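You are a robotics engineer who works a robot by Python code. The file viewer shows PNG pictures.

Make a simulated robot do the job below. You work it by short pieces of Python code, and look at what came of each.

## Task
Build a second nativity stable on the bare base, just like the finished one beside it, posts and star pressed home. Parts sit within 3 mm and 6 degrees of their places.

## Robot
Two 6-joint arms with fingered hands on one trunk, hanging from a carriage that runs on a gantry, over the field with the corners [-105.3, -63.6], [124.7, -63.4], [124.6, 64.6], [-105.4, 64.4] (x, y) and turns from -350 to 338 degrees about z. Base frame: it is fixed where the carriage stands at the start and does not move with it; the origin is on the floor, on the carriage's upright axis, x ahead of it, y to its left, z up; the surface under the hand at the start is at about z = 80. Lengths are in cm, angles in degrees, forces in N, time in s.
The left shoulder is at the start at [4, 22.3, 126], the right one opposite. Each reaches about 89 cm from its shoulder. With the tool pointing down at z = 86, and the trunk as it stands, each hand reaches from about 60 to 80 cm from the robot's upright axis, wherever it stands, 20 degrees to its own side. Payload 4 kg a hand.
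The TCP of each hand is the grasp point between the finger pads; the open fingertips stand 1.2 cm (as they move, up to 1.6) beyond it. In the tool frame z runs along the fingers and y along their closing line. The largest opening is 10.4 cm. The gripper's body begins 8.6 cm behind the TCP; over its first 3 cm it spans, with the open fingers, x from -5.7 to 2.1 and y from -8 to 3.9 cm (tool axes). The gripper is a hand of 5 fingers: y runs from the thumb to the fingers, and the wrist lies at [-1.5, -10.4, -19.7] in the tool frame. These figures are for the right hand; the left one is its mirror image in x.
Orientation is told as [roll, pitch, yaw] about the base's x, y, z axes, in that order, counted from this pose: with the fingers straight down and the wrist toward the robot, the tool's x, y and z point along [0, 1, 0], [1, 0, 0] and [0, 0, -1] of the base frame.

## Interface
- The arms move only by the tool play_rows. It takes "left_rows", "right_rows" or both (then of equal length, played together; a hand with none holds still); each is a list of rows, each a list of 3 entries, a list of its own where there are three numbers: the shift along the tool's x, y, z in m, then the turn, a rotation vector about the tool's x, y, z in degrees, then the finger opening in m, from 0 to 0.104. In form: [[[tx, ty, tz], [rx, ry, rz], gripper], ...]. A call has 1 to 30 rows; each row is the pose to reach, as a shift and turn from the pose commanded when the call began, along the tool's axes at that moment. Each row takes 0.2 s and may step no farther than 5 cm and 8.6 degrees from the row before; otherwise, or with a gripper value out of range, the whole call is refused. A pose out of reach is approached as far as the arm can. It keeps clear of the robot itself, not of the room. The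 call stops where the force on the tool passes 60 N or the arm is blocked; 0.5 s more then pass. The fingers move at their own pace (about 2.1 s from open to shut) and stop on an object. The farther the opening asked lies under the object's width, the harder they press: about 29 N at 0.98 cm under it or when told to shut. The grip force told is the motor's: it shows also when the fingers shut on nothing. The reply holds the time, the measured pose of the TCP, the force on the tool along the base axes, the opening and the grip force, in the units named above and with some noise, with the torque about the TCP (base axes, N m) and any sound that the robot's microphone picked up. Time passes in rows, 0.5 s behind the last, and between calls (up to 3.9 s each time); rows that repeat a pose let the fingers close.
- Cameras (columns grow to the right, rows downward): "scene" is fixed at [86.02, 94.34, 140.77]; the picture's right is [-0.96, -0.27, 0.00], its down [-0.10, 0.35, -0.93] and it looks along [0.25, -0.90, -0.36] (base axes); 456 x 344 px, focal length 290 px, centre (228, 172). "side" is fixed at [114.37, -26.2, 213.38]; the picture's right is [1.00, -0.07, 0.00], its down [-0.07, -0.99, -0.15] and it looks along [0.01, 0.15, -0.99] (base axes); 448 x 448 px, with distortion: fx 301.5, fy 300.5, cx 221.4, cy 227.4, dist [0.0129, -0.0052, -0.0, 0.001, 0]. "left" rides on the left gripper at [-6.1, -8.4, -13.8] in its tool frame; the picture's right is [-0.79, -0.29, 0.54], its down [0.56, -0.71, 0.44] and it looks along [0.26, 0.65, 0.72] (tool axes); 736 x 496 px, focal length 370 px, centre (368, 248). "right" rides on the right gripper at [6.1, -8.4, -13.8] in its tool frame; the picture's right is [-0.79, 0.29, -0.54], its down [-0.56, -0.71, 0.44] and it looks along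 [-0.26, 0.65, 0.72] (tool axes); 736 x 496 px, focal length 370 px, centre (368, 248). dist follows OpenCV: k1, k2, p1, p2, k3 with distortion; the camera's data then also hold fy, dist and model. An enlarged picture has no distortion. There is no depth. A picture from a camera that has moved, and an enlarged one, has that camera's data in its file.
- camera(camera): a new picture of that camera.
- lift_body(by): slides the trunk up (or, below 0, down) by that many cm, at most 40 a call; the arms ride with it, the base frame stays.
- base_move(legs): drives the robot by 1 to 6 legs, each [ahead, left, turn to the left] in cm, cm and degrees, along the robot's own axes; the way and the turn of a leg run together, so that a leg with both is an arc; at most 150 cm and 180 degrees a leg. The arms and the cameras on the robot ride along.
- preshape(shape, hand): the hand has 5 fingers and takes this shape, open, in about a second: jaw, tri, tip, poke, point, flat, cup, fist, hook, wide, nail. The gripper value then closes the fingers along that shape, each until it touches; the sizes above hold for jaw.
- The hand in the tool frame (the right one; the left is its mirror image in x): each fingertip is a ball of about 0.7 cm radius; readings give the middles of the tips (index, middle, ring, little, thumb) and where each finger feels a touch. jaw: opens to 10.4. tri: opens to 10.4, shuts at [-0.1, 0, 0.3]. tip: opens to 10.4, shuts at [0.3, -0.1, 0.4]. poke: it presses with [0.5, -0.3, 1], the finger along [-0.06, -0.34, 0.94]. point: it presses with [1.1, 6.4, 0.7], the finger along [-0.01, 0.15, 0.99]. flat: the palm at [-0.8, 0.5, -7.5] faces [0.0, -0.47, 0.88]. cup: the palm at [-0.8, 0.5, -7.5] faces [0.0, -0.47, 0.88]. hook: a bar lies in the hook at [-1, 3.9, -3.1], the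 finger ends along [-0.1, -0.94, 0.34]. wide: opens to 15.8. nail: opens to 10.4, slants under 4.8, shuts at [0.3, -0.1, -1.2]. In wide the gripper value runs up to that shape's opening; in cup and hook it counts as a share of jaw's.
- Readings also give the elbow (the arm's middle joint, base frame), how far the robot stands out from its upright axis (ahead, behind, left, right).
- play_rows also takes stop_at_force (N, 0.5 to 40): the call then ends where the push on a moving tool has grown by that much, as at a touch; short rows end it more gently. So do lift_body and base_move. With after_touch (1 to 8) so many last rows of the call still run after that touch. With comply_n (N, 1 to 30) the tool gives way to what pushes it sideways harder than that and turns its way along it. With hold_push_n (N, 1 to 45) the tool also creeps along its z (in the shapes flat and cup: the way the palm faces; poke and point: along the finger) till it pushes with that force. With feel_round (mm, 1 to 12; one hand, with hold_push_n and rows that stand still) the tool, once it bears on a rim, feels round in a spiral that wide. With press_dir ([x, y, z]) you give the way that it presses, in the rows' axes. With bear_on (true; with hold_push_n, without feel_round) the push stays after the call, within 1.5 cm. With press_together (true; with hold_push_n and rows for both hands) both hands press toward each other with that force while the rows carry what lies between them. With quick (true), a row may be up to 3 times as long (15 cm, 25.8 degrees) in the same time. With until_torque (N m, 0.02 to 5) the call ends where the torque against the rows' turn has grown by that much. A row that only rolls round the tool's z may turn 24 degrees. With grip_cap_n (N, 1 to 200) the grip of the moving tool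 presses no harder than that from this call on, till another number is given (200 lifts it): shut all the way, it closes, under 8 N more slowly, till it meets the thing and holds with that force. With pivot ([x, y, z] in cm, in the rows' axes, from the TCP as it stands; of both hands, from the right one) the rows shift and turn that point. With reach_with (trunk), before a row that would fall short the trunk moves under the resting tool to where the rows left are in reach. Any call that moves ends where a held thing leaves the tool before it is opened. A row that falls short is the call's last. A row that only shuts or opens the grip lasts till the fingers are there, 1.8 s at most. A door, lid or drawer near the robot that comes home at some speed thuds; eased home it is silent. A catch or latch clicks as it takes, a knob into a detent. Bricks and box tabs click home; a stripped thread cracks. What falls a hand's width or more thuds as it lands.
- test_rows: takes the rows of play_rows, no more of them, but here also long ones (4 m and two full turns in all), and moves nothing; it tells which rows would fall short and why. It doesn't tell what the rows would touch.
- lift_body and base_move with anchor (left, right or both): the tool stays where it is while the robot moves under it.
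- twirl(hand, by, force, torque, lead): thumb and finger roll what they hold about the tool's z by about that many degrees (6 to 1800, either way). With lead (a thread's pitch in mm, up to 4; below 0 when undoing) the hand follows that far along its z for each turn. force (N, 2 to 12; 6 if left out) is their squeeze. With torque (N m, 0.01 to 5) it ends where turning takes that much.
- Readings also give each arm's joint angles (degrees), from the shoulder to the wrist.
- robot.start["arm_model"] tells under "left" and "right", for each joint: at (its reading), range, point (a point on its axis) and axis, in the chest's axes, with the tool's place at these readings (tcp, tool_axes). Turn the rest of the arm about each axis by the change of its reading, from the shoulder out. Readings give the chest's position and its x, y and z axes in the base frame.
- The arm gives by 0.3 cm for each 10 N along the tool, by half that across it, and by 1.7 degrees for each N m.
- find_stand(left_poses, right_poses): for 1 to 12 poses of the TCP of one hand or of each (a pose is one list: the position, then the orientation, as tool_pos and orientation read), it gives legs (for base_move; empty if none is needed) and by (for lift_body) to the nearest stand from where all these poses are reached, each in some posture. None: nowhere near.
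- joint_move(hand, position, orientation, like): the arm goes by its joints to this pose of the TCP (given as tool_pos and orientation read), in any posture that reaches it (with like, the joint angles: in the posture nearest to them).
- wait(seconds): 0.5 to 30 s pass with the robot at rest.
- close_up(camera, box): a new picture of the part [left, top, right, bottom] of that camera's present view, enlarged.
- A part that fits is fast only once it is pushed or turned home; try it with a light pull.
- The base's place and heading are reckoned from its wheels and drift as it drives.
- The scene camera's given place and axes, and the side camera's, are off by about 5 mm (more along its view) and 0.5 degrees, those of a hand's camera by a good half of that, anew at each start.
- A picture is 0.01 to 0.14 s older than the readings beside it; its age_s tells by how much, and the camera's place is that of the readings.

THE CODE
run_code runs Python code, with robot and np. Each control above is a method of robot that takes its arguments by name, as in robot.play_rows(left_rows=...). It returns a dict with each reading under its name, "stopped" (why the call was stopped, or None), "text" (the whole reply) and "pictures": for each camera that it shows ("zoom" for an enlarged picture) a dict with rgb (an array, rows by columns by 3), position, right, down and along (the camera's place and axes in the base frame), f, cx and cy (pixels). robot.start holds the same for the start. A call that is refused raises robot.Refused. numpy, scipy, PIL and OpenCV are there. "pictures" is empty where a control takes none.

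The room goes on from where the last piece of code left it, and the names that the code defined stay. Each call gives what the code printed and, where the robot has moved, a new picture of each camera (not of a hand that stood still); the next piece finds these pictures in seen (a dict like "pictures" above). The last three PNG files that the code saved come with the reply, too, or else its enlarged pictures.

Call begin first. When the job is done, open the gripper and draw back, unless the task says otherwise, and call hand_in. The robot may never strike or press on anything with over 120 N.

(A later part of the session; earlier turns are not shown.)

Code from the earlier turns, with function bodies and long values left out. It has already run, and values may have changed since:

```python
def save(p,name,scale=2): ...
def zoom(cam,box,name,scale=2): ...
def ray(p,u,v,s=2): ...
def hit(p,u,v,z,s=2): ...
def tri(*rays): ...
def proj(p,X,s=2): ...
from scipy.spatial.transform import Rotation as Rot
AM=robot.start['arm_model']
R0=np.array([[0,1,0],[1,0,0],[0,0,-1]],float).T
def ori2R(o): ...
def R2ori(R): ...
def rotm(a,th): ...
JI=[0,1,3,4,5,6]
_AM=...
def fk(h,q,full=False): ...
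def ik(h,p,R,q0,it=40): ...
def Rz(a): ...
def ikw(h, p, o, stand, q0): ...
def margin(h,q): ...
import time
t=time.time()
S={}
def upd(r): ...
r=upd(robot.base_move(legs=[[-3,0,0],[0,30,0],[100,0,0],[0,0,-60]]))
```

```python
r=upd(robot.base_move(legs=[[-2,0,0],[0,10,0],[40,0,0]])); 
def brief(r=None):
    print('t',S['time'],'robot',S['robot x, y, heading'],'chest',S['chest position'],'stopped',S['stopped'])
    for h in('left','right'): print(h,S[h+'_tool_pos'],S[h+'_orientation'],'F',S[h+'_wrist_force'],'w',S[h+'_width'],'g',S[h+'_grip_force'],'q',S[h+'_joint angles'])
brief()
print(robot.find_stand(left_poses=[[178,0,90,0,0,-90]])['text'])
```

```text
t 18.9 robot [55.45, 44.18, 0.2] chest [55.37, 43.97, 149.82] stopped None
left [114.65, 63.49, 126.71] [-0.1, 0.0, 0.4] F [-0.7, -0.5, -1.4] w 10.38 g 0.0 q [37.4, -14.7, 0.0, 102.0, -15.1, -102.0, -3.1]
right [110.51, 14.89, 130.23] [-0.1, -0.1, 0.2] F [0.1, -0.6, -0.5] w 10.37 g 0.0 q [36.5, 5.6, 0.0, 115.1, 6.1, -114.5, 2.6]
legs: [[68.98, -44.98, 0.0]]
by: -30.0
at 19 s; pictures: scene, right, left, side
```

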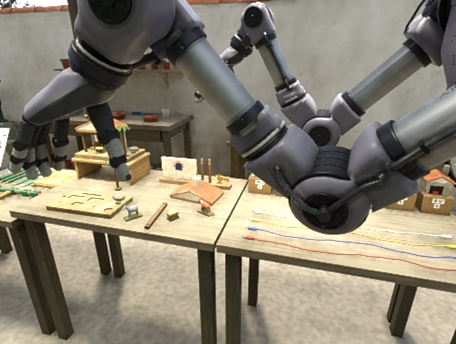

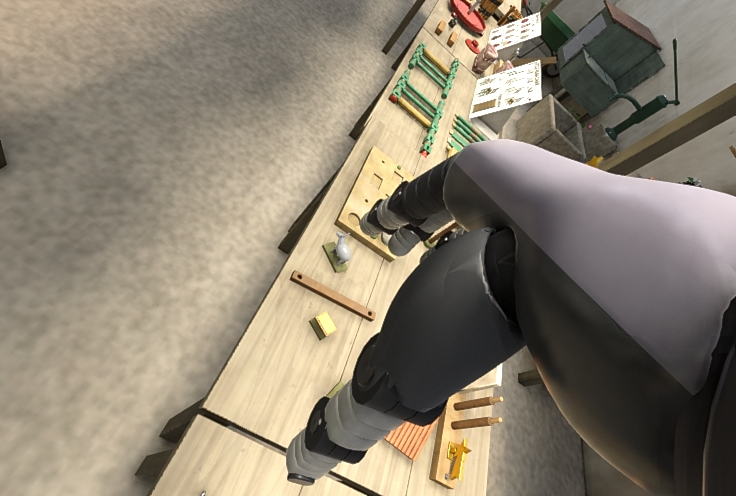

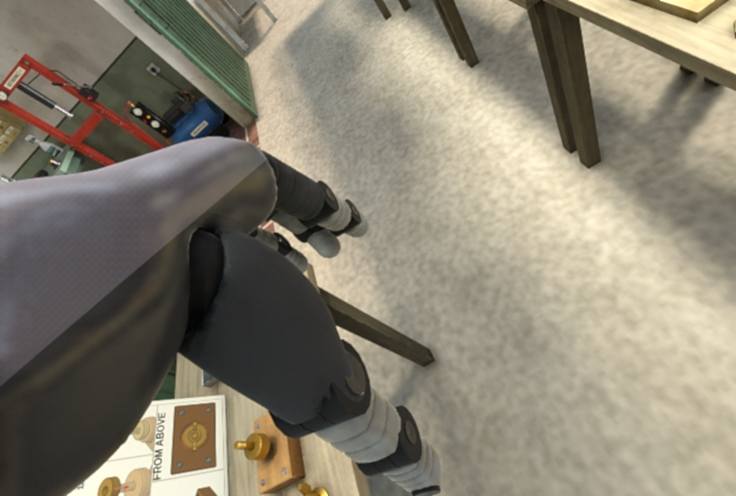

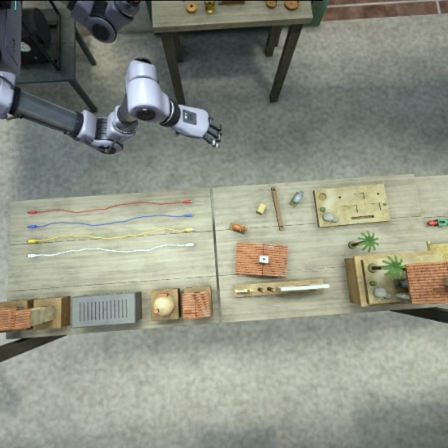

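```python
r=upd(robot.base_move(legs=[[60.5,0,0],[0,0,-90]])); brief()
if S['stopped'] is None:
    r=upd(robot.base_move(legs=[[19,0,0]])); brief()
```

```text
t 25.1 robot [81.09, 44.19, 0.4] chest [81.06, 44.22, 149.73] stopped stopped in leg 1: the robot was blocked (the scanner: something stands in the base's way); the commanded pose is now the measured one
left [140.15, 64.02, 126.59] [0.0, 0.0, 0.7] F [0.0, -0.2, 0.6] w 10.38 g 0.1 q [37.4, -14.7, 0.0, 102.0, -15.1, -102.0, -3.1]
right [136.25, 15.39, 130.19] [0.0, 0.0, 0.6] F [0.1, -0.3, -1.0] w 10.37 g 0.1 q [36.5, 5.6, 0.0, 115.1, 6.1, -114.4, 2.6]
at 25 s; pictures: scene, right, left, side
```

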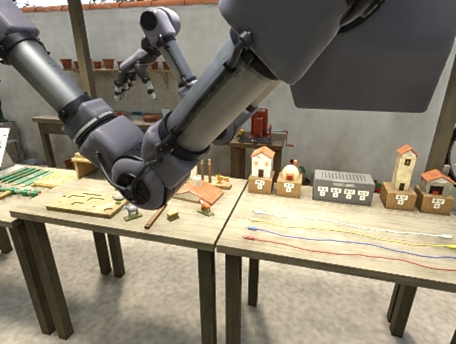

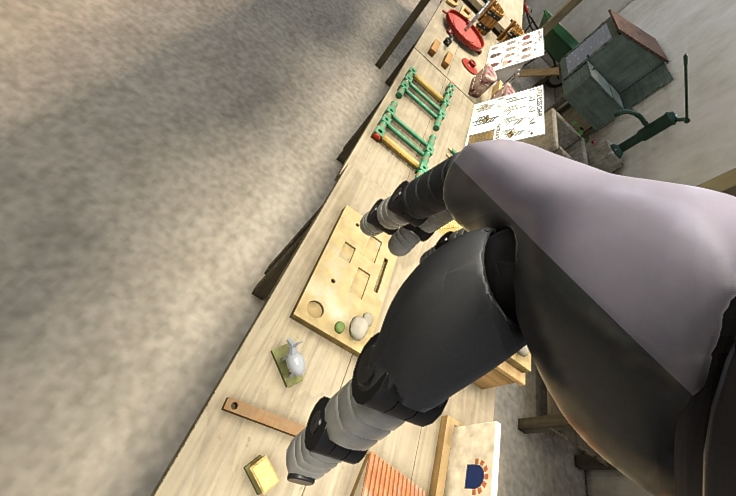

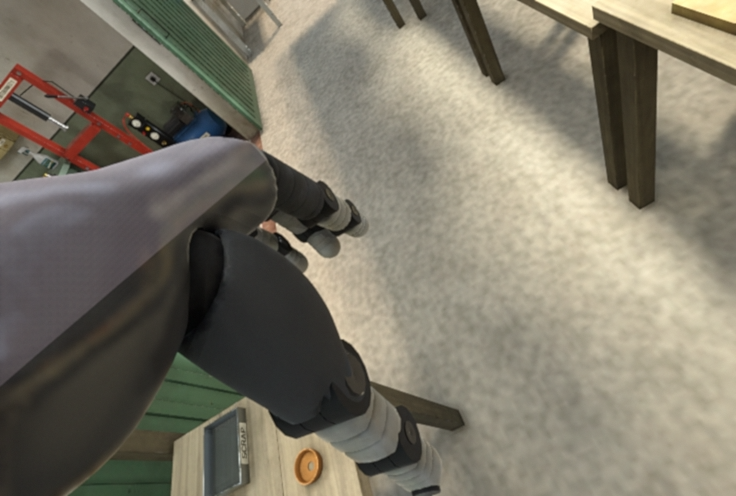

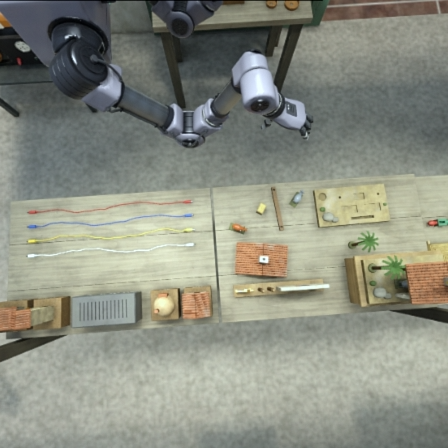

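```python
r=upd(robot.base_move(legs=[[5,0,0]],stop_at_force=10)); print(r['text'])
```

```text
time: 26.8
left_tool_pos: [140.15, 64.02, 126.59]
left_orientation: [0.0, 0.0, 0.7]
left_wrist_force: [0.5, -0.6, 0.4]
left_torque: [0.01, -0.01, 0.02]
left_width: 10.38
left_grip_force: 0.1
left_shape: jaw
left_fingertips: [[-1.07, 5.78, 0.24], [0.97, 5.86, 0.43], [3.09, 5.89, 0.06], [5.46, 5.48, -1.82], [-0.01, -5.91, 0.2]]
left_joint angles: [37.4, -14.7, 0.0, 102.0, -15.1, -102.0, -3.1]
left_elbow: [107.52, 57.95, 125.04]
right_tool_pos: [136.25, 15.39, 130.19]
right_orientation: [0.0, 0.0, 0.6]
right_wrist_force: [-0.1, -0.1, -0.4]
right_torque: [0.0, -0.02, -0.02]
right_width: 10.37
right_grip_force: 0.0
right_shape: jaw
right_fingertips: [[1.09, 5.78, 0.3], [-0.92, 5.91, 0.39], [-3.04, 5.93, -0.01], [-5.48, 5.52, -1.84], [0.05, -5.9, 0.16]]
right_joint angles: [36.5, 5.6, 0.0, 115.1, 6.1, -114.4, 2.6]
right_elbow: [107.9, 18.7, 123.79]
trunk travel left (down, up): [-67.1, 12.9]
robot x, y, heading: [81.09, 44.19, 0.4]
stands out: [66.8, 9.4, 29.1, 35.6]
chest position: [81.06, 44.22, 149.73]
chest axes: [[0.9999, 0.0106, 0.0], [-0.0106, 0.9999, 0.0], [0.0, 0.0, 1.0]]
stops so far: 4
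stopped in leg 1: the robot was blocked (the scanner: something stands in the base's way); the commanded pose is now the measured one
at 27 s; pictures: scene, side
```

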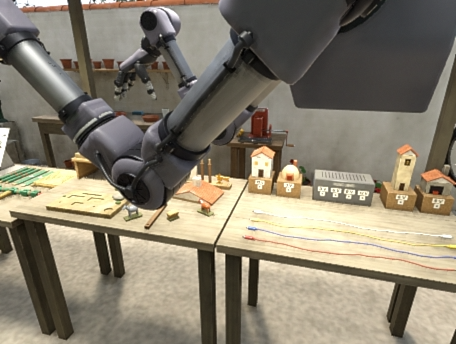

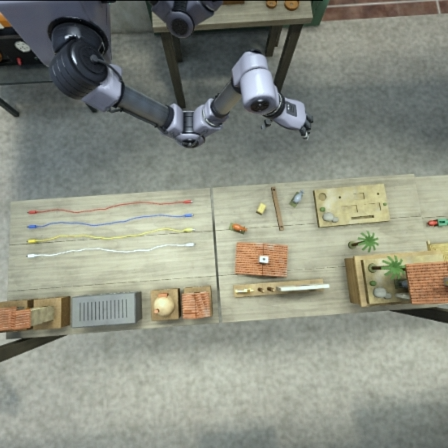

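```python
sd=robot.start['pictures']['side']
for uv in [(10,200),(110,194),(212,187),(215,187),(415,175),(152,27),(312,18),(77,80),(0,83)]:
    print(uv,hit(sd,*uv,80,s=1))
r=upd(robot.base_move(legs=[[0,3,0],[8,0,0]])); brief()
```

```text
(10, 200) [21.07 13.47 80.  ]
(110, 194) [66.37 13.01 80.  ]
(212, 187) [112.9   12.95  80.  ]
(215, 187) [114.26  12.86  80.  ]
(415, 175) [206.34  11.93  80.  ]
(152, 27) [88.67 97.42 80.  ]
(312, 18) [168.7   96.73  80.  ]
(77, 80) [51.42 71.12 80.  ]
(0, 83) [14.36 72.2  80.  ]
t 29.4 robot [80.87, 47.02, 0.5] chest [81.05, 47.04, 149.83] stopped stopped in leg 2: the robot was blocked (the scanner: something stands in the base's way); the commanded pose is now the measured one
left [140.01, 66.83, 126.71] [0.0, 0.0, 0.7] F [-0.4, -0.3, -0.4] w 10.38 g 0.0 q [37.4, -14.7, 0.0, 102.0, -15.1, -102.0, -3.1]
right [136.07, 18.27, 130.15] [0.0, 0.0, 0.6] F [-0.1, -0.1, 0.1] w 10.37 g 0.0 q [36.5, 5.6, 0.0, 115.1, 6.1, -114.4, 2.6]
at 29 s; pictures: scene, right, left, side
```

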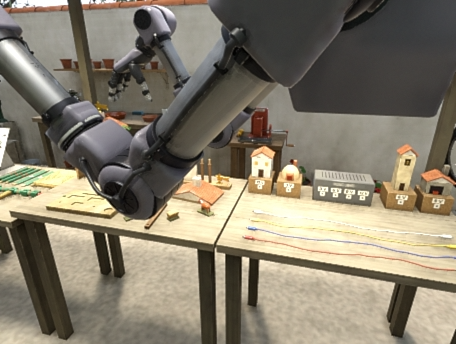

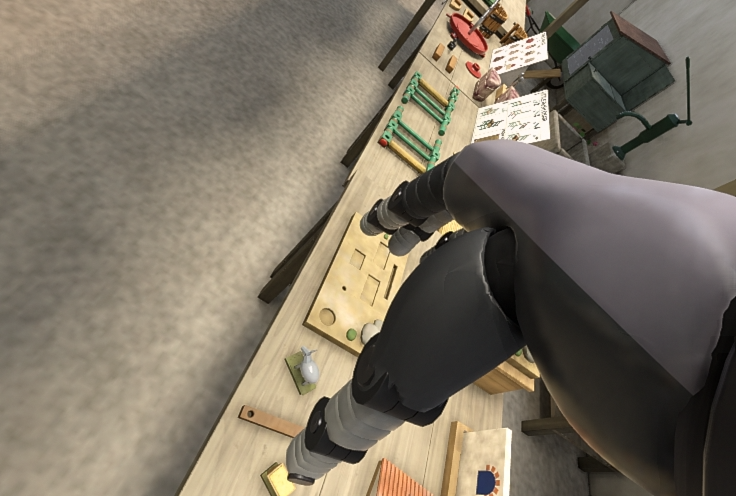

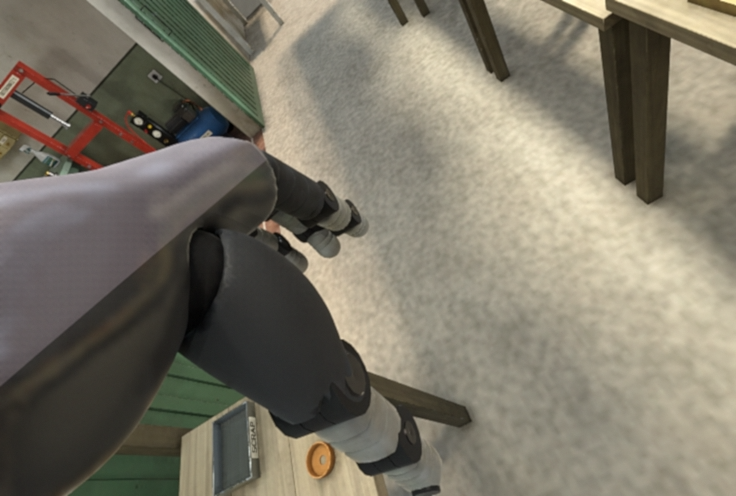

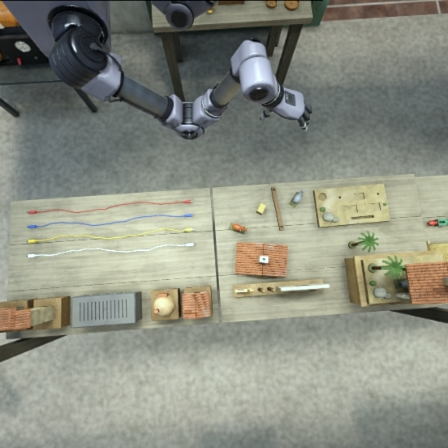

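```python
def pose(h): return np.array(S[h+'_tool_pos'],float), ori2R(S[h+'_orientation'])
WID={'left':0.104,'right':0.104}
def mkrows(h,wps,width=None,step=4.0,deg=7.0,hold=0,p0=None,Rb=None):
    # wps: list of (pos,R); returns rows relative to the present pose
    if p0 is None: p0,Rb=pose(h)
    w=WID[h] if width is None else width
    rows=[];pa,Ra=p0,Rb
    for p,R in wps:
        p=np.array(p,float)
        rv=Rot.from_matrix(Ra.T@R).as_rotvec()
        n=max(1,int(np.ceil(max(np.linalg.norm(p-pa)/step,np.degrees(np.linalg.norm(rv))/deg))))
        for i in range(1,n+1):
            pi=pa+(p-pa)*i/n;Ri=Ra@Rot.from_rotvec(rv*i/n).as_matrix()
            rows.append([(Rb.T@(pi-p0)/100).tolist(),np.degrees(Rot.from_matrix(Rb.T@Ri).as_rotvec()).tolist(),float(w)])
        pa,Ra=p,R
    return rows+[rows[-1]]*hold
def play(h,rows,**kw):
    r=upd(robot.play_rows(**{h+'_rows':rows},**kw)); WID[h]=rows[-1][2]
    if r['stopped']: print('STOPPED:',r['stopped'])
    return r
def goto(h,p,o,width=None,step=4.0,deg=7.0,hold=0,**kw):
    R=ori2R(o) if np.ndim(o)==1 else o
    while True:
        rows=mkrows(h,[(p,R)],width,step,deg,hold)
        if len(rows)<=30: return play(h,rows,**kw)
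        r=play(h,rows[:24],**kw)
        if r['stopped']: return r
def test(h,p,o):
    R=ori2R(o) if np.ndim(o)==1 else o
    return robot.test_rows(**{h+'_rows':mkrows(h,[(p,R)],step=15,deg=20)})['text']
r=upd(robot.base_move(legs=[[0,-2,0],[-55,0,0]])); brief()
p,R=pose('left')
print(test('left',p+[2,0,16],[0,-95,0]))
```

```text
t 32.9 robot [25.0, 44.61, 0.8] chest [24.71, 44.43, 149.71] stopped None
left [83.66, 64.24, 126.5] [0.0, 0.0, 0.8] F [-0.2, -0.1, -0.2] w 10.38 g 0.0 q [37.4, -14.7, 0.0, 102.1, -15.1, -102.0, -3.1]
right [79.87, 15.79, 130.15] [0.0, 0.0, 0.7] F [-0.1, -0.2, -0.6] w 10.37 g 0.1 q [36.5, 5.6, 0.0, 115.1, 6.1, -114.4, 2.6]
left hand would fall short: row 1, 2, 3, 4, 5 (row 1: the arm would meet the robot's body; short by 1.3 cm and 8.0 degrees; another posture of the arm reaches the last pose; with reach_with the robot looks for a place from which the rows are in reach)
left fingertips at the last pose, as now bent (base frame): [[85.5, 63.3, 148.5], [85.6, 65.4, 148.6], [85.2, 67.5, 148.5], [83.5, 69.9, 148.0], [86.5, 64.4, 136.8]]
at 33 s; pictures: scene, right, left, side
```

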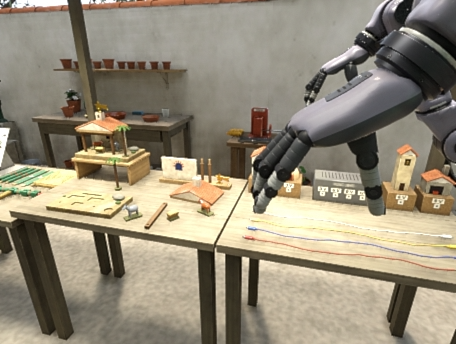

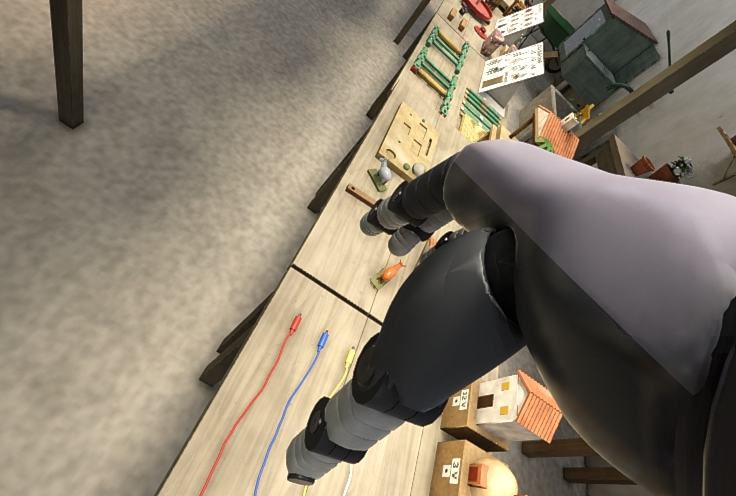

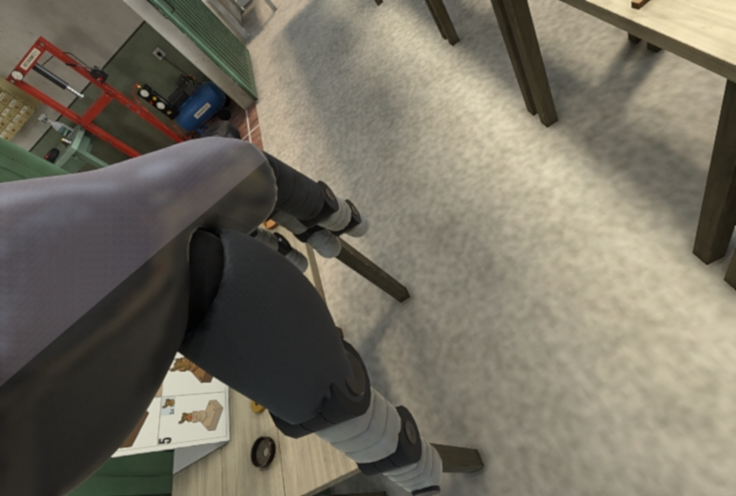

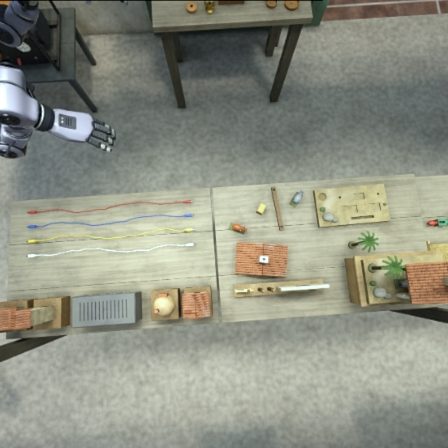

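```python
def chest():
    return np.array(S['chest position'],float), np.array(S['chest axes'],float).T
def fkw(h,q):
    c,Rc=chest();x,R=fk(h,q);return c+Rc@x,Rc@R
def jpath(h,q1,n=None):
    q0=np.array(S[h+'_joint angles']);q1=np.array(q1,float)
    if n is None: n=int(np.ceil(np.abs(q1-q0).sum()/6))+1
    p0,Rb=pose(h);pf,Rf=fkw(h,q0)
    out=[]
    for i in range(1,n+1):
        p,R=fkw(h,q0+(q1-q0)*i/n);out.append((p+(p0-pf),R))
    return out
q=np.array(S['left_joint angles']);q1=q.copy();q1[5]=-25;q1[1]=-5
wps=jpath('left',q1);rows=mkrows('left',wps,step=4.8,deg=8.4);print(len(rows),wps[-1][0],R2ori(wps[-1][1]))
t=robot.test_rows(left_rows=rows)['text'];print(t)
if 'short' not in t: play('left',rows);brief()
```

```text
16 [ 94.57  72.19 152.13] [ 36.   -75.17 -24.63]
every row is in reach
left fingertips at the last pose, as now bent (base frame): [[96.5, 70.7, 157.7], [96.2, 72.7, 158.1], [95.5, 74.7, 158.5], [93.2, 76.7, 158.8], [93.5, 73.0, 146.5]]
t 36.6 robot [24.86, 44.52, 0.3] chest [24.74, 44.43, 149.63] stopped None
left [94.9, 72.28, 152.3] [36.3, -75.2, -24.9] F [0.2, 0.2, -0.5] w 10.38 g 0.0 q [37.5, -5.0, 0.0, 101.9, -15.1, -24.9, -3.1]
right [80.07, 15.5, 130.27] [0.0, 0.0, 0.7] F [0.2, 0.2, 1.1] w 10.37 g 0.1 q [36.5, 5.6, 0.0, 115.1, 6.1, -114.4, 2.6]
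at 37 s; pictures: scene, left, side
```

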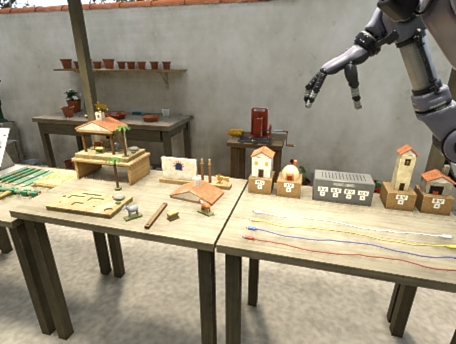

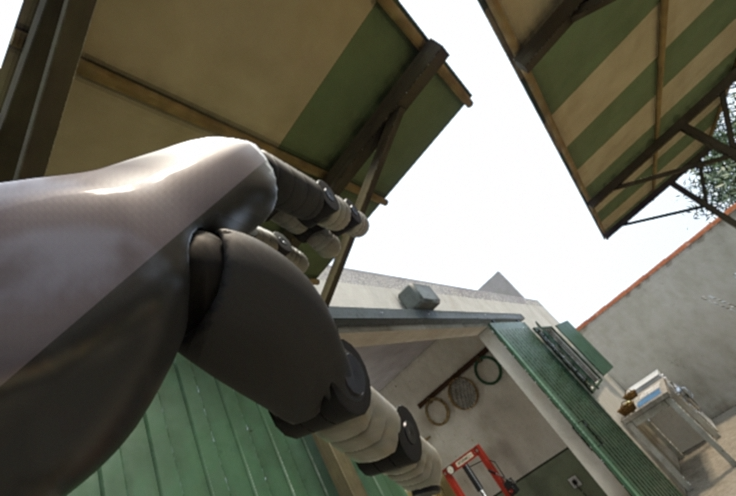

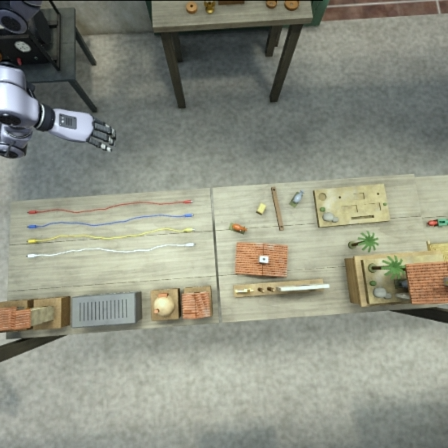

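```python
up1=seen['left']
r=upd(robot.base_move(legs=[[-20,0,0],[0,0,-22]])); brief()
up2=robot.camera(camera='left')['pictures']['left']
```

```text
t 39.5 robot [4.48, 44.23, -21.3] chest [4.81, 44.27, 149.78] stopped None
left [80.12, 43.58, 152.33] [36.2, -75.3, -47.1] F [-0.4, 0.0, -1.0] w 10.38 g 0.0 q [37.4, -5.1, 0.0, 102.0, -15.2, -24.9, -3.1]
right [45.05, -3.24, 130.17] [0.0, -0.1, -21.5] F [0.3, 0.2, -0.7] w 10.37 g 0.0 q [36.5, 5.6, 0.0, 115.1, 6.2, -114.4, 2.6]
at 39 s; pictures: scene, right, left, side
```

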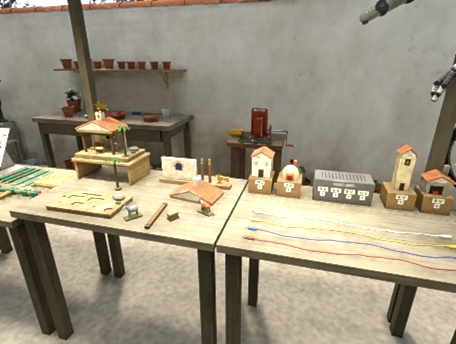

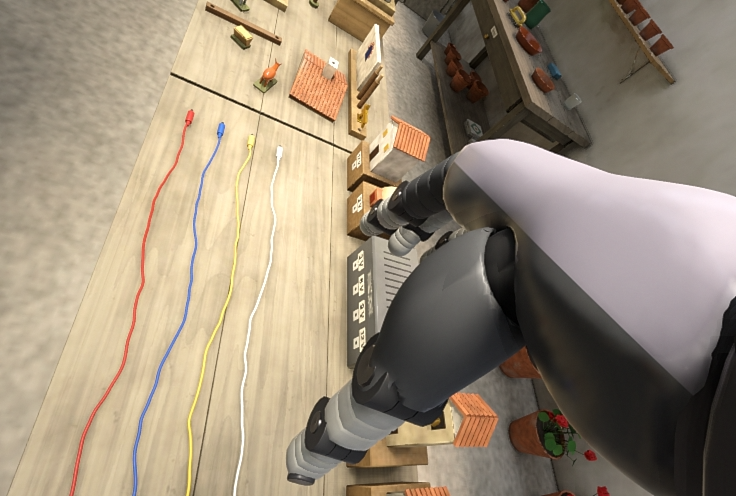

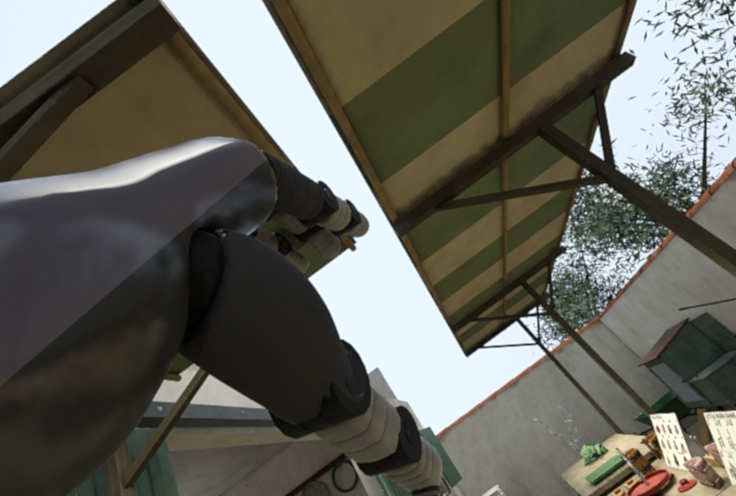

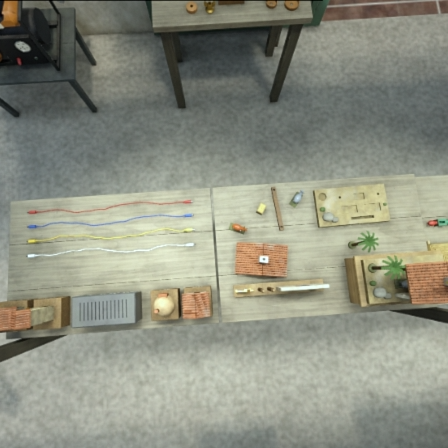

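```python
for n,a,b in [('Lcorner',(470,102),(354,247)),('Rbeam',(522,62),(400,228)),('Rfar',(606,237),(467,355))]:
    print(n,*tri(ray(up1,*a,s=1),ray(up2,*b,s=1)))
def edge(p,a,b):
    o,d1=ray(p,*a,s=1);o,d2=ray(p,*b,s=1);n=np.cross(d1,d2);return o,n/np.linalg.norm(n)
def line2(e1,e2,xs):
    for x in xs:
        A=np.array([e1[1][1:],e2[1][1:]]);b=np.array([e1[1]@e1[0]-e1[1][0]*x,e2[1]@e2[0]-e2[1][0]*x])
        print(x,np.linalg.solve(A,b))
print('right awning edge');line2(edge(up1,(478,0),(606,237)),edge(up2,(263,0),(467,355)),[100,200,300])
print('left awning edge');line2(edge(up1,(397,0),(471,97)),edge(up2,(162,0),(296,166)),[100,150,200])
print(up1['position'],up2['position'])
o,d=ray(up2,160,0,s=1);print(o,d)
```

```text
Lcorner [203.8  47.4 235.3] [0.17, 0.17]
Rbeam [209.65  25.63 232.86] [0.67, 0.67]
Rfar [571.48  25.3  233.72] [0.82, 0.82]
right awning edge
100 [ 27.44 239.8 ]
200 [ 26.84 239.14]
300 [ 26.23 238.49]
left awning edge
100 [ 45.08 236.84]
150 [ 45.04 238.77]
200 [ 44.99 240.71]
[ 80.82  64.27 146.03] [ 64.16  41.49 145.91]
[ 64.16  41.49 145.91] [0.3  0.04 0.95]
at 39 s; pictures: none, as the robot has not moved
```

```python
q=np.array(S['left_joint angles']);q1=q.copy();q1[5]=-100;q1[1]=5;q1[4]=0;q1[6]=0
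rows=mkrows('left',jpath('left',q1),step=4.8,deg=8.4)
t=robot.test_rows(left_rows=rows)['text'];print(t)
if 'short' not in t: play('left',rows)
def rpose():
    c,Rc=chest();return c[0],c[1],np.degrees(np.arctan2(Rc[1,0],Rc[0,0]))
def drive(x=None,y=None,h=None,**kw):
    x0,y0,h0=rpose();legs=[]
    d=np.array([0 if x is None else x-x0,0 if y is None else y-y0,0]);d=Rz(h0).T@d
    if np.linalg.norm(d)>0.15: legs.append([float(d[0]),float(d[1]),0])
    if h is not None and abs(h-h0)>0.2: legs.append([0,0,float(h-h0)])
    if not legs: return
    r=upd(robot.base_move(legs=legs,**kw));print('drive ->',np.round(rpose(),2),r['stopped']);return r
drive(h=-90)
drive(x=4,y=36.3)
r=drive(x=60,y=36.3)
if not r['stopped']: r=drive(x=112,y=36.3)
brief()
```

```text
every row is in reach
left fingertips at the last pose, as now bent (base frame): [[77.9, 48.6, 126.9], [78.7, 50.6, 126.9], [79.4, 52.5, 127.5], [79.6, 54.8, 129.4], [67.2, 53.4, 126.5]]
drive -> [  4.8   44.26 -91.07] None
drive -> [  4.02  36.5  -91.17] None
drive -> [ 19.25  36.31 -91.27] stopped in leg 1: the robot was blocked (the scanner: something stands in the base's way); the commanded pose is now the measured one
t 54.2 robot [19.51, 36.09, -91.3] chest [19.25, 36.31, 149.71] stopped stopped in leg 1: the robot was blocked (the scanner: something stands in the base's way); the commanded pose is now the measured one
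left [49.7, -24.88, 126.88] [4.0, -2.4, -88.3] F [0.8, -0.6, 0.5] w 10.38 g 0.1 q [37.4, 5.1, 0.0, 102.1, -0.1, -100.2, 0.0]
right [-11.37, -17.9, 130.08] [0.0, 0.0, -91.3] F [1.4, 0.8, 0.5] w 10.37 g 0.0 q [36.5, 5.6, 0.0, 115.1, 6.1, -114.4, 2.6]
at 54 s; pictures: scene, right, left, side
```

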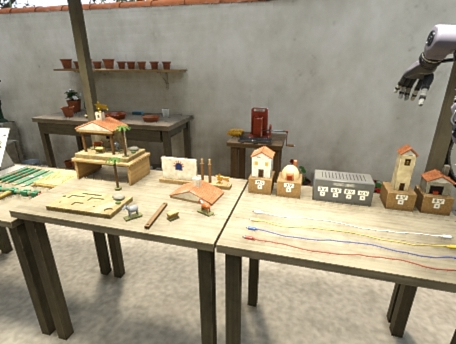

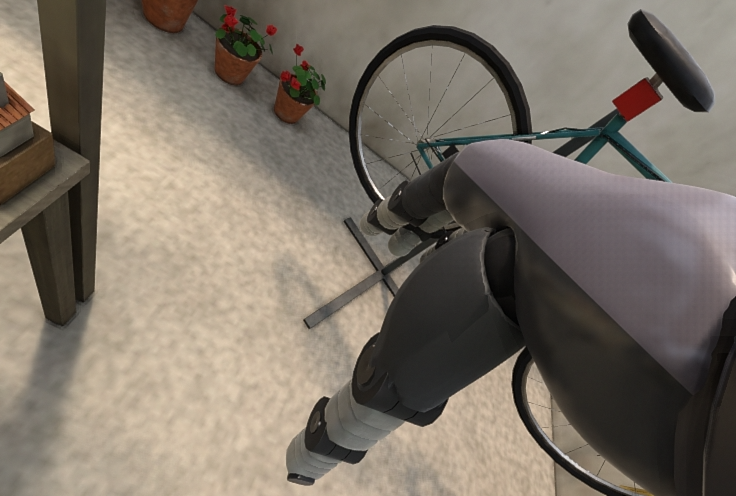

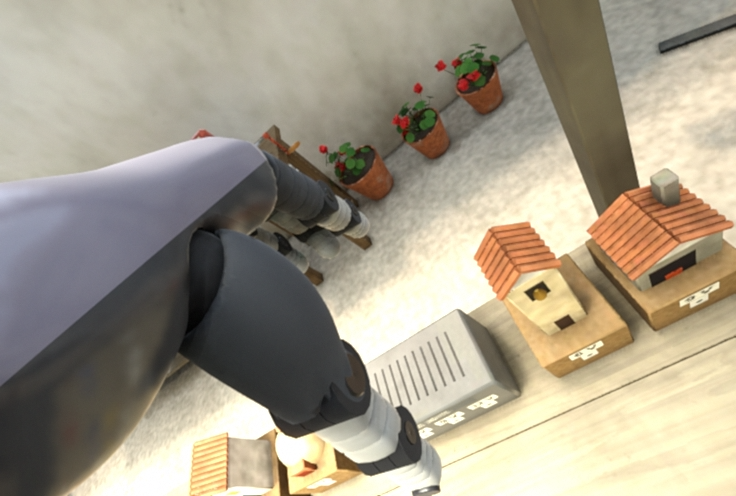

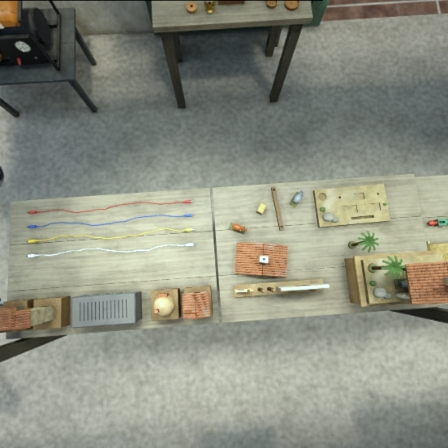

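```python
for h in('left','right'):
    q=np.array(S[h+'_joint angles']);q1=q.copy();q1[0]+=14;q1[1]=10;q1[5]=-108
    rows=mkrows(h,jpath(h,q1),step=4.8,deg=8.4)
    t=robot.test_rows(**{h+'_rows':rows})['text'];print(t)
    if 'short' not in t: play(h,rows)
drive(x=12)
r=upd(robot.lift_body(by=-24));brief()
r=drive(x=30,y=36.3)
brief()
```

```text
every row is in reach
left fingertips at the last pose, as now bent (base frame): [[53.4, -31.6, 140.5], [55.5, -31.4, 140.6], [57.6, -31.1, 141.2], [59.7, -30.2, 143.2], [53.4, -19.9, 138.9]]
every row is in reach
right fingertips at the last pose, as now bent (base frame): [[-14.1, -27.9, 147.0], [-16.2, -27.8, 147.0], [-18.3, -27.5, 147.5], [-20.5, -26.3, 149.1], [-14.6, -16.8, 143.0]]
drive -> [ 11.82  36.46 -91.16] None
t 62.1 robot [12.14, 35.88, -90.9] chest [11.91, 36.35, 125.87] stopped None
left [46.79, -25.69, 116.14] [6.3, -8.9, -84.2] F [0.2, -0.1, -0.3] w 10.38 g 0.1 q [51.5, 9.9, 0.0, 102.1, -0.2, -108.1, 0.0]
right [-22.26, -22.11, 121.19] [-2.9, -20.5, -93.1] F [0.8, -0.1, 0.6] w 10.37 g 0.0 q [50.2, 10.1, 0.0, 115.5, 6.3, -108.2, 2.6]
drive -> [ 19.22  36.33 -91.09] stopped in leg 1: the robot was blocked (the scanner: something stands in the base's way); the commanded pose is now the measured one
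t 66.4 robot [19.27, 36.32, -91.1] chest [19.22, 36.33, 125.87] stopped stopped in leg 1: the robot was blocked (the scanner: something stands in the base's way); the commanded pose is now the measured one
left [54.15, -25.62, 116.02] [6.4, -8.9, -84.1] F [0.3, -0.6, -0.4] w 10.38 g 0.1 q [51.4, 9.9, 0.0, 102.1, -0.2, -108.0, 0.0]
right [-14.72, -22.27, 121.19] [-2.9, -20.4, -93.2] F [0.7, 0.6, 0.2] w 10.37 g 0.1 q [50.1, 10.1, 0.0, 115.5, 6.3, -108.1, 2.6]
at 66 s; pictures: scene, right, left, side
```

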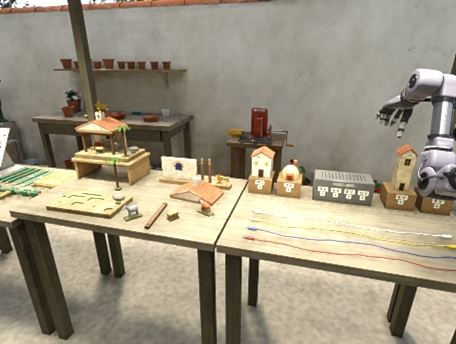

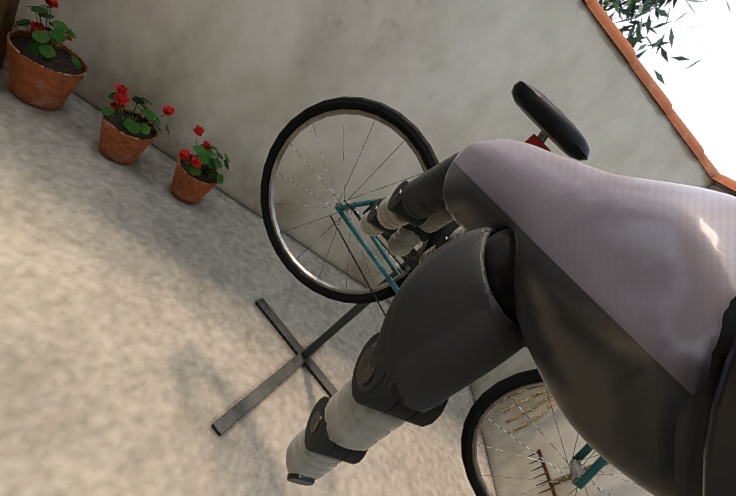

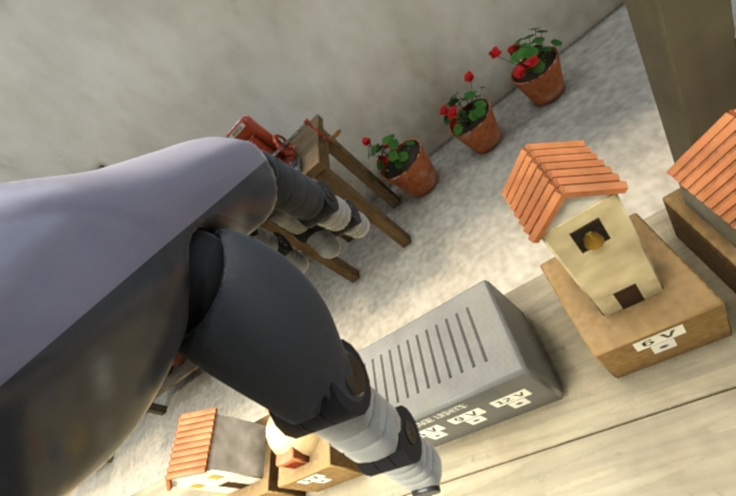

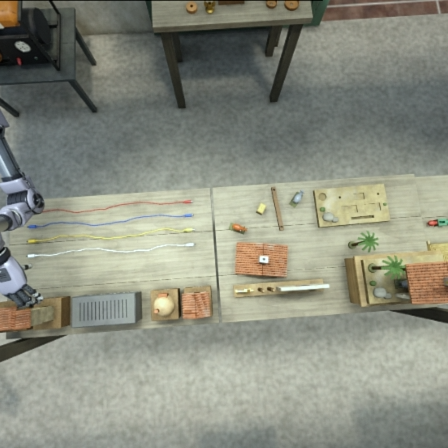

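```python
r=upd(robot.lift_body(by=20))
drive(y=40.5)
r=drive(x=70,y=40.5)
if not r['stopped']:
    r=drive(y=32)
    y1=rpose()[1]
    drive(y=y1+0.6)
    r=drive(x=100)
brief()
```

```text
drive -> [ 19.34  40.61 -91.09] None
drive -> [ 69.84  40.76 -90.47] None
drive -> [ 69.89  32.12 -90.46] None
drive -> [ 69.74  32.72 -90.46] None
drive -> [ 99.93  32.7  -90.36] None
t 77.8 robot [99.86, 32.28, -90.1] chest [99.93, 32.7, 145.74] stopped None
left [135.64, -28.72, 136.21] [6.3, -8.9, -83.4] F [0.5, -0.3, 0.6] w 10.38 g 0.1 q [51.5, 9.9, 0.0, 102.1, -0.3, -108.1, 0.0]
right [66.77, -26.24, 141.21] [-3.0, -20.3, -92.4] F [-0.8, -0.5, -1.5] w 10.37 g 0.1 q [50.2, 10.1, 0.0, 115.4, 6.3, -108.2, 2.6]
at 78 s; pictures: scene, right, left, side
```

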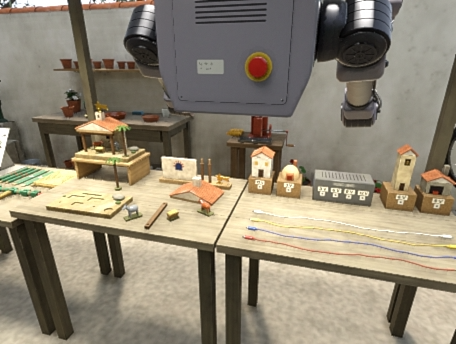

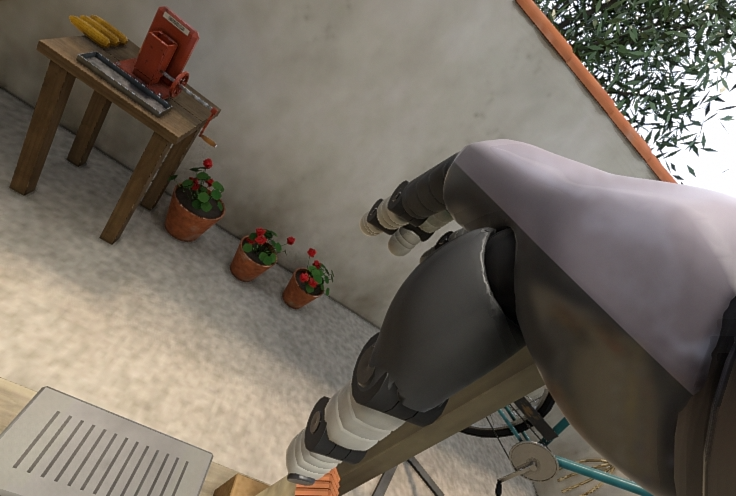

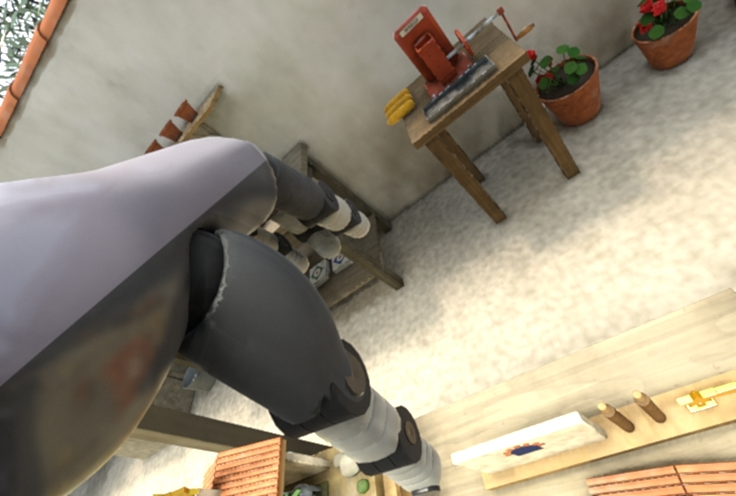

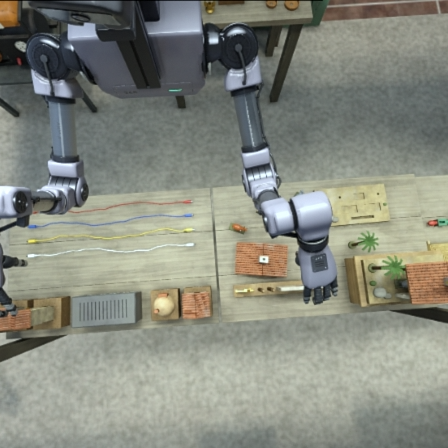

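```python
SEEDS={'left':([37,10,0,100,0,-100,0],[20,25,0,70,50,-70,-40],[20,25,0,70,-50,-70,40]),
       'right':([37,10,0,100,0,-100,0],[20,25,0,70,50,-70,-40],[20,25,0,70,-50,-70,40])}
def reach(h,p,o,st):
    for q0 in SEEDS[h]:
        q,ok=ikw(h,p,o,st,q0)
        if ok and q[5]<-8: return q
    return None
P={'oxP':([184,-1.6,86],-88),'dkP':([173.5,-2,86],-88),'postP':([187,4,91],-88),'wallP':([178.7,-6,92],-88),'starP':([178.5,-1,108],-88),'starUp':([178.5,-1,114],-88),
   'ox':([123,-6,85],-112),'mg':([134,1,83],-30),'mg2':([134,1,83],-120),'beam':([142,1,81],6),'dk':([150,4,85],-32),'roof':([132.7,-21.7,88],-97),'roof2':([132.7,-21.7,88],-7),
   'wall':([147,-33.4,92],-89),'post':([130.6,-34,92],-89),'star':([124,-34,87],-89)}
print(' '*24+' '.join('%6s'%k for k in P))
for st in ([124,34.5,-90,134],[124,34.5,-90,142],[124,34.5,-100,136],[124,34.5,-110,136],[124,34.5,-110,142],[116,34.5,-100,134],[110,34.5,-90,134],[124,34.5,-120,140],[124,34.5,-75,140]):
    s=''
    for k,(p,y) in P.items():
        q=reach('left',p,[0,0,y],st); s+=' %6d'%margin('left',q) if q is not None else '      .'
    print('%-23s'%str(st)+s)
```

```text
oxP    dkP  postP  wallP  starP starUp     ox     mg    mg2   beam     dk   roof  roof2   wall   post   star
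[124, 34.5, -90, 134]       27     31      .      .      .      .      .      .      .      .      .      .      .     18      1      .
[124, 34.5, -90, 142]       46     42      .     46      .      .      .      .      .      .      5      1      .     18      4      .
[124, 34.5, -100, 136]       .      .      .      .      .      .      .      .      1      .      8      8      2     29     10      6
[124, 34.5, -110, 136]       .      .      .      .      .      .      .      .     10      6     16     19     10     44     21     15
[124, 34.5, -110, 142]       .      .      .      .      .      .      .      .     13      9     18     19     11     41     21     16
[116, 34.5, -100, 134]       .      .      .      .      .      .      .      .     15     10     19     20      9     40     19     12
[110, 34.5, -90, 134]       54     33     27     47      .      .      .      .     19     12     24     18      6     33     15      9
[124, 34.5, -120, 140]       .      .      .      .      .      .      3      0     18     14     21     31     11     53     33     25
[124, 34.5, -75, 140]       55     45     56     50     27     24      .      .      .      .      .      .      .      5      .      .
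at 78 s; pictures: none, as the robot has not moved
```

```python
SE=([37,10,0,100,0,-100,0],[0,45,0,80,50,-70,-40],[0,45,0,80,-50,-70,40],[-20,55,0,90,90,-50,-60],[-20,55,0,90,-90,-50,60],[10,10,0,70,0,-60,0],[10,20,0,90,-80,-70,100],[10,20,0,90,80,-70,-100])
def reach(h,p,o,st,seeds=SE):
    for q0 in seeds:
        q,ok=ikw(h,p,o,st,q0)
        if ok and q[5]<0: return q
    return None
for st in ([124,34.5,-110,140],[112,34.5,-95,136]):
    print(st)
    for k,(p,y) in P.items():
        q=reach('left',p,[0,0,y],st); print('  ',k,None if q is None else np.round(q))
```

```text
[124, 34.5, -110, 140]
   oxP None
   dkP None
   postP None
   wallP None
   starP None
   starUp None
   ox None
   mg None
   mg2 [-33. -11.   0. 118.   3. -49. -20.]
   beam [-15. -15.   0.  92. -48. -94. 118.]
   dk [-37.  -5.   0. 114. -42. -71.  86.]
   roof [  2.  -3.   0.  95. -12. -61.  14.]
   roof2 [ 22. -12.   0.  62. -46. -97. 108.]
   wall [ 15.  20.   0.  82.   7. -62.  21.]
   post [ 24.  -1.   0.  72. -16. -62.  24.]
   star [ 29.  -7.   0.  53. -26. -50.  34.]
[112, 34.5, -95, 136]
   oxP [-23.  70.   0.  61. 115. -30. -48.]
   dkP [-49.  74.   0.  88.  42.  -4.  37.]
   postP None
   wallP [-49.  96.   0.  75. 160. -12. -58.]
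   starP None
   starUp None
   ox [-13. -22.   0. 114.  -5. -66. -28.]
   mg None
   mg2 [-27.   6.   0. 123.  20. -61. -24.]
   beam [-11.  -9.   0.  97. -45. -93. 100.]
   dk [-30.  12.   0. 118. -25. -75.  74.]
   roof [ 10.  -2.   0.  95.  -1. -68.  -2.]
   roof2 [ 26. -14.   0.  63. -49. -92.  94.]
   wall [ 32.  15.   0.  68.  13. -63.   0.]
   post [ 33.  -4.   0.  67.  -9. -63.   8.]
   star [ 34. -11.   0.  54. -18. -52.  16.]
at 78 s; pictures: none, as the robot has not moved
```

```python
drive(x=123.5,y=34.5)
drive(h=-68)
brief()
c,_=chest();st=[*rpose(),c[2]]
for k in ('oxP','dkP','postP','wallP','starUp'):
    print(k,reach('left',P[k][0],[0,0,P[k][1]],st))
print(test('left',[180,12,118],[0,0,-88]))
```

```text
drive -> [123.47  34.55 -90.22] None
drive -> [123.46  34.54 -67.9 ] None
t 81.5 robot [123.57, 34.12, -67.9] chest [123.46, 34.54, 145.77] stopped None
left [179.88, -8.62, 136.06] [6.3, -8.8, -60.8] F [-0.5, 0.0, -1.0] w 10.38 g 0.1 q [51.5, 9.9, 0.0, 102.1, -0.2, -108.1, 0.0]
right [115.32, -32.55, 141.13] [-3.0, -20.3, -69.9] F [0.0, 0.1, 1.1] w 10.37 g 0.1 q [50.3, 10.1, 0.0, 115.4, 6.2, -108.2, 2.5]
oxP [ 24.87  20.63   0.    50.59  45.3  -48.54 -45.76]
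dkP [ 11.14  11.73   0.    73.48  29.32 -51.66 -30.33]
postP [ 14.26  30.38   0.    69.18  51.26 -55.18 -38.07]
wallP [ 21.22  15.27   0.    69.3   31.93 -58.21 -30.36]
starUp [ 18.18  31.7    0.   109.09  41.93 -87.29  -6.75]
left hand would fall short: row 2 (row 2: the arm can't take that pose from this posture; short by 7.2 cm and 8.0 degrees; the last pose is in reach with the trunk moved by 10.0 cm; with reach_with the robot looks for a place from which the rows are in reach)
left fingertips at the last pose, as now bent (base frame): [[179.2, 6.1, 117.7], [181.3, 6.1, 117.6], [183.4, 6.1, 118.0], [185.7, 6.6, 119.9], [179.9, 17.8, 117.8]]
at 82 s; pictures: scene, right, left, side
```

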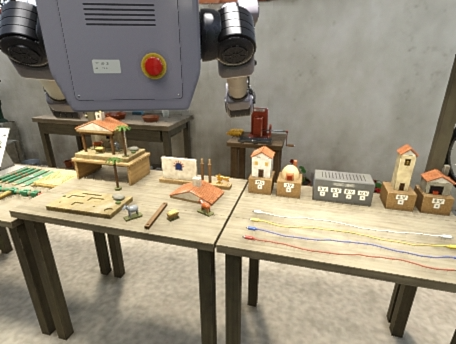

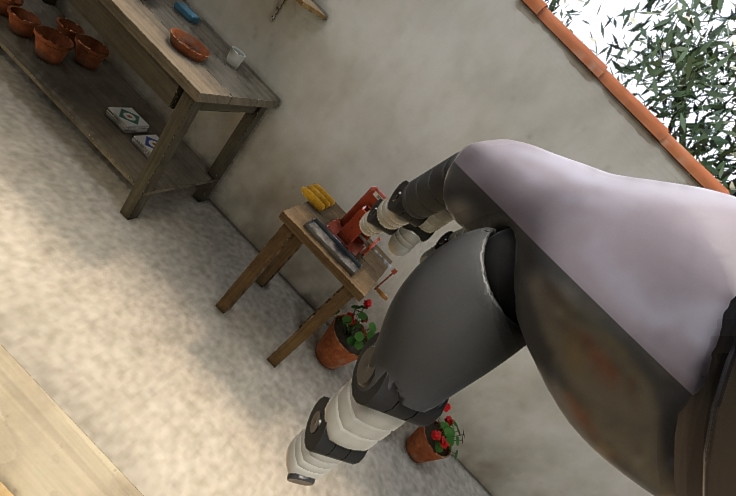

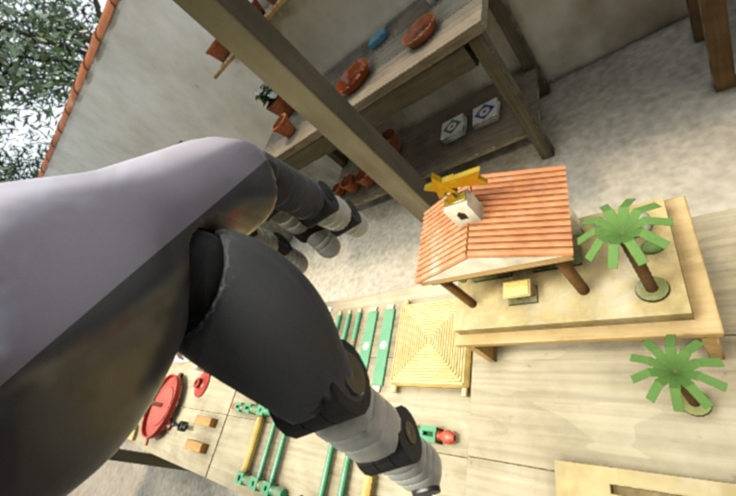

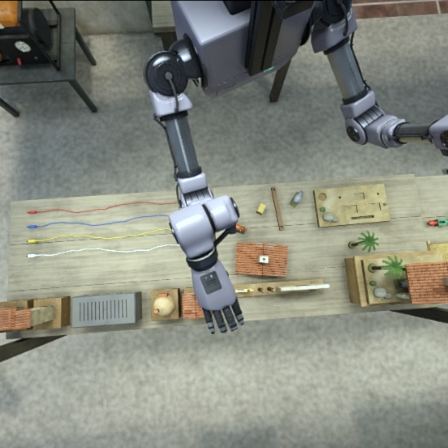

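```python
V=[]
def snap(h='left',tag=''):
    r=robot.camera(camera=h);p=dict(r['pictures'][h]);p['hand']=h;p['tool']=pose(h);p['tag']=tag;p['base']=rpose();V.append(p);return p
r=robot.camera(camera='left');print(r.keys());print(r['text'])
snap()
def safe_goto(h,p,o,**kw):
    t=test(h,p,o)
    if 'every row is in reach' not in t: print('SKIP',p,o,t[:200]);return None
    return goto(h,p,o,**kw)
for p,o in [([182,-3,126],[0,0,-60]),([184,5,118],[0,-5,-70]),([182,8,108],[0,0,-88])]:
    if safe_goto('left',p,o): snap();print(S['left_tool_pos'],S['left_orientation'],S['left_joint angles'],S['chest position'])
for i in range(1,len(V)): save(V[i],'v%d.png'%i,1)
```

```text
dict_keys(['stopped', 'text', 'taken', 'pictures'])
taken
[182.33, -2.99, 126.18] [-0.1, -0.3, -60.2] [36.3, 25.2, 0.0, 107.1, 21.4, -105.2, 12.4] [123.47, 34.53, 145.77]
[183.8, 4.9, 117.93] [0.0, -4.9, -70.0] [2.2, 57.2, 0.0, 118.7, 45.2, -68.3, 23.8] [123.47, 34.56, 145.77]
[181.97, 8.07, 107.99] [0.3, -0.1, -88.2] [-5.4, 54.5, 0.0, 111.9, 56.2, -60.3, -2.8] [123.48, 34.55, 145.77]
at 85 s; pictures: scene, left, side, v1.png, v2.png, v3.png
```

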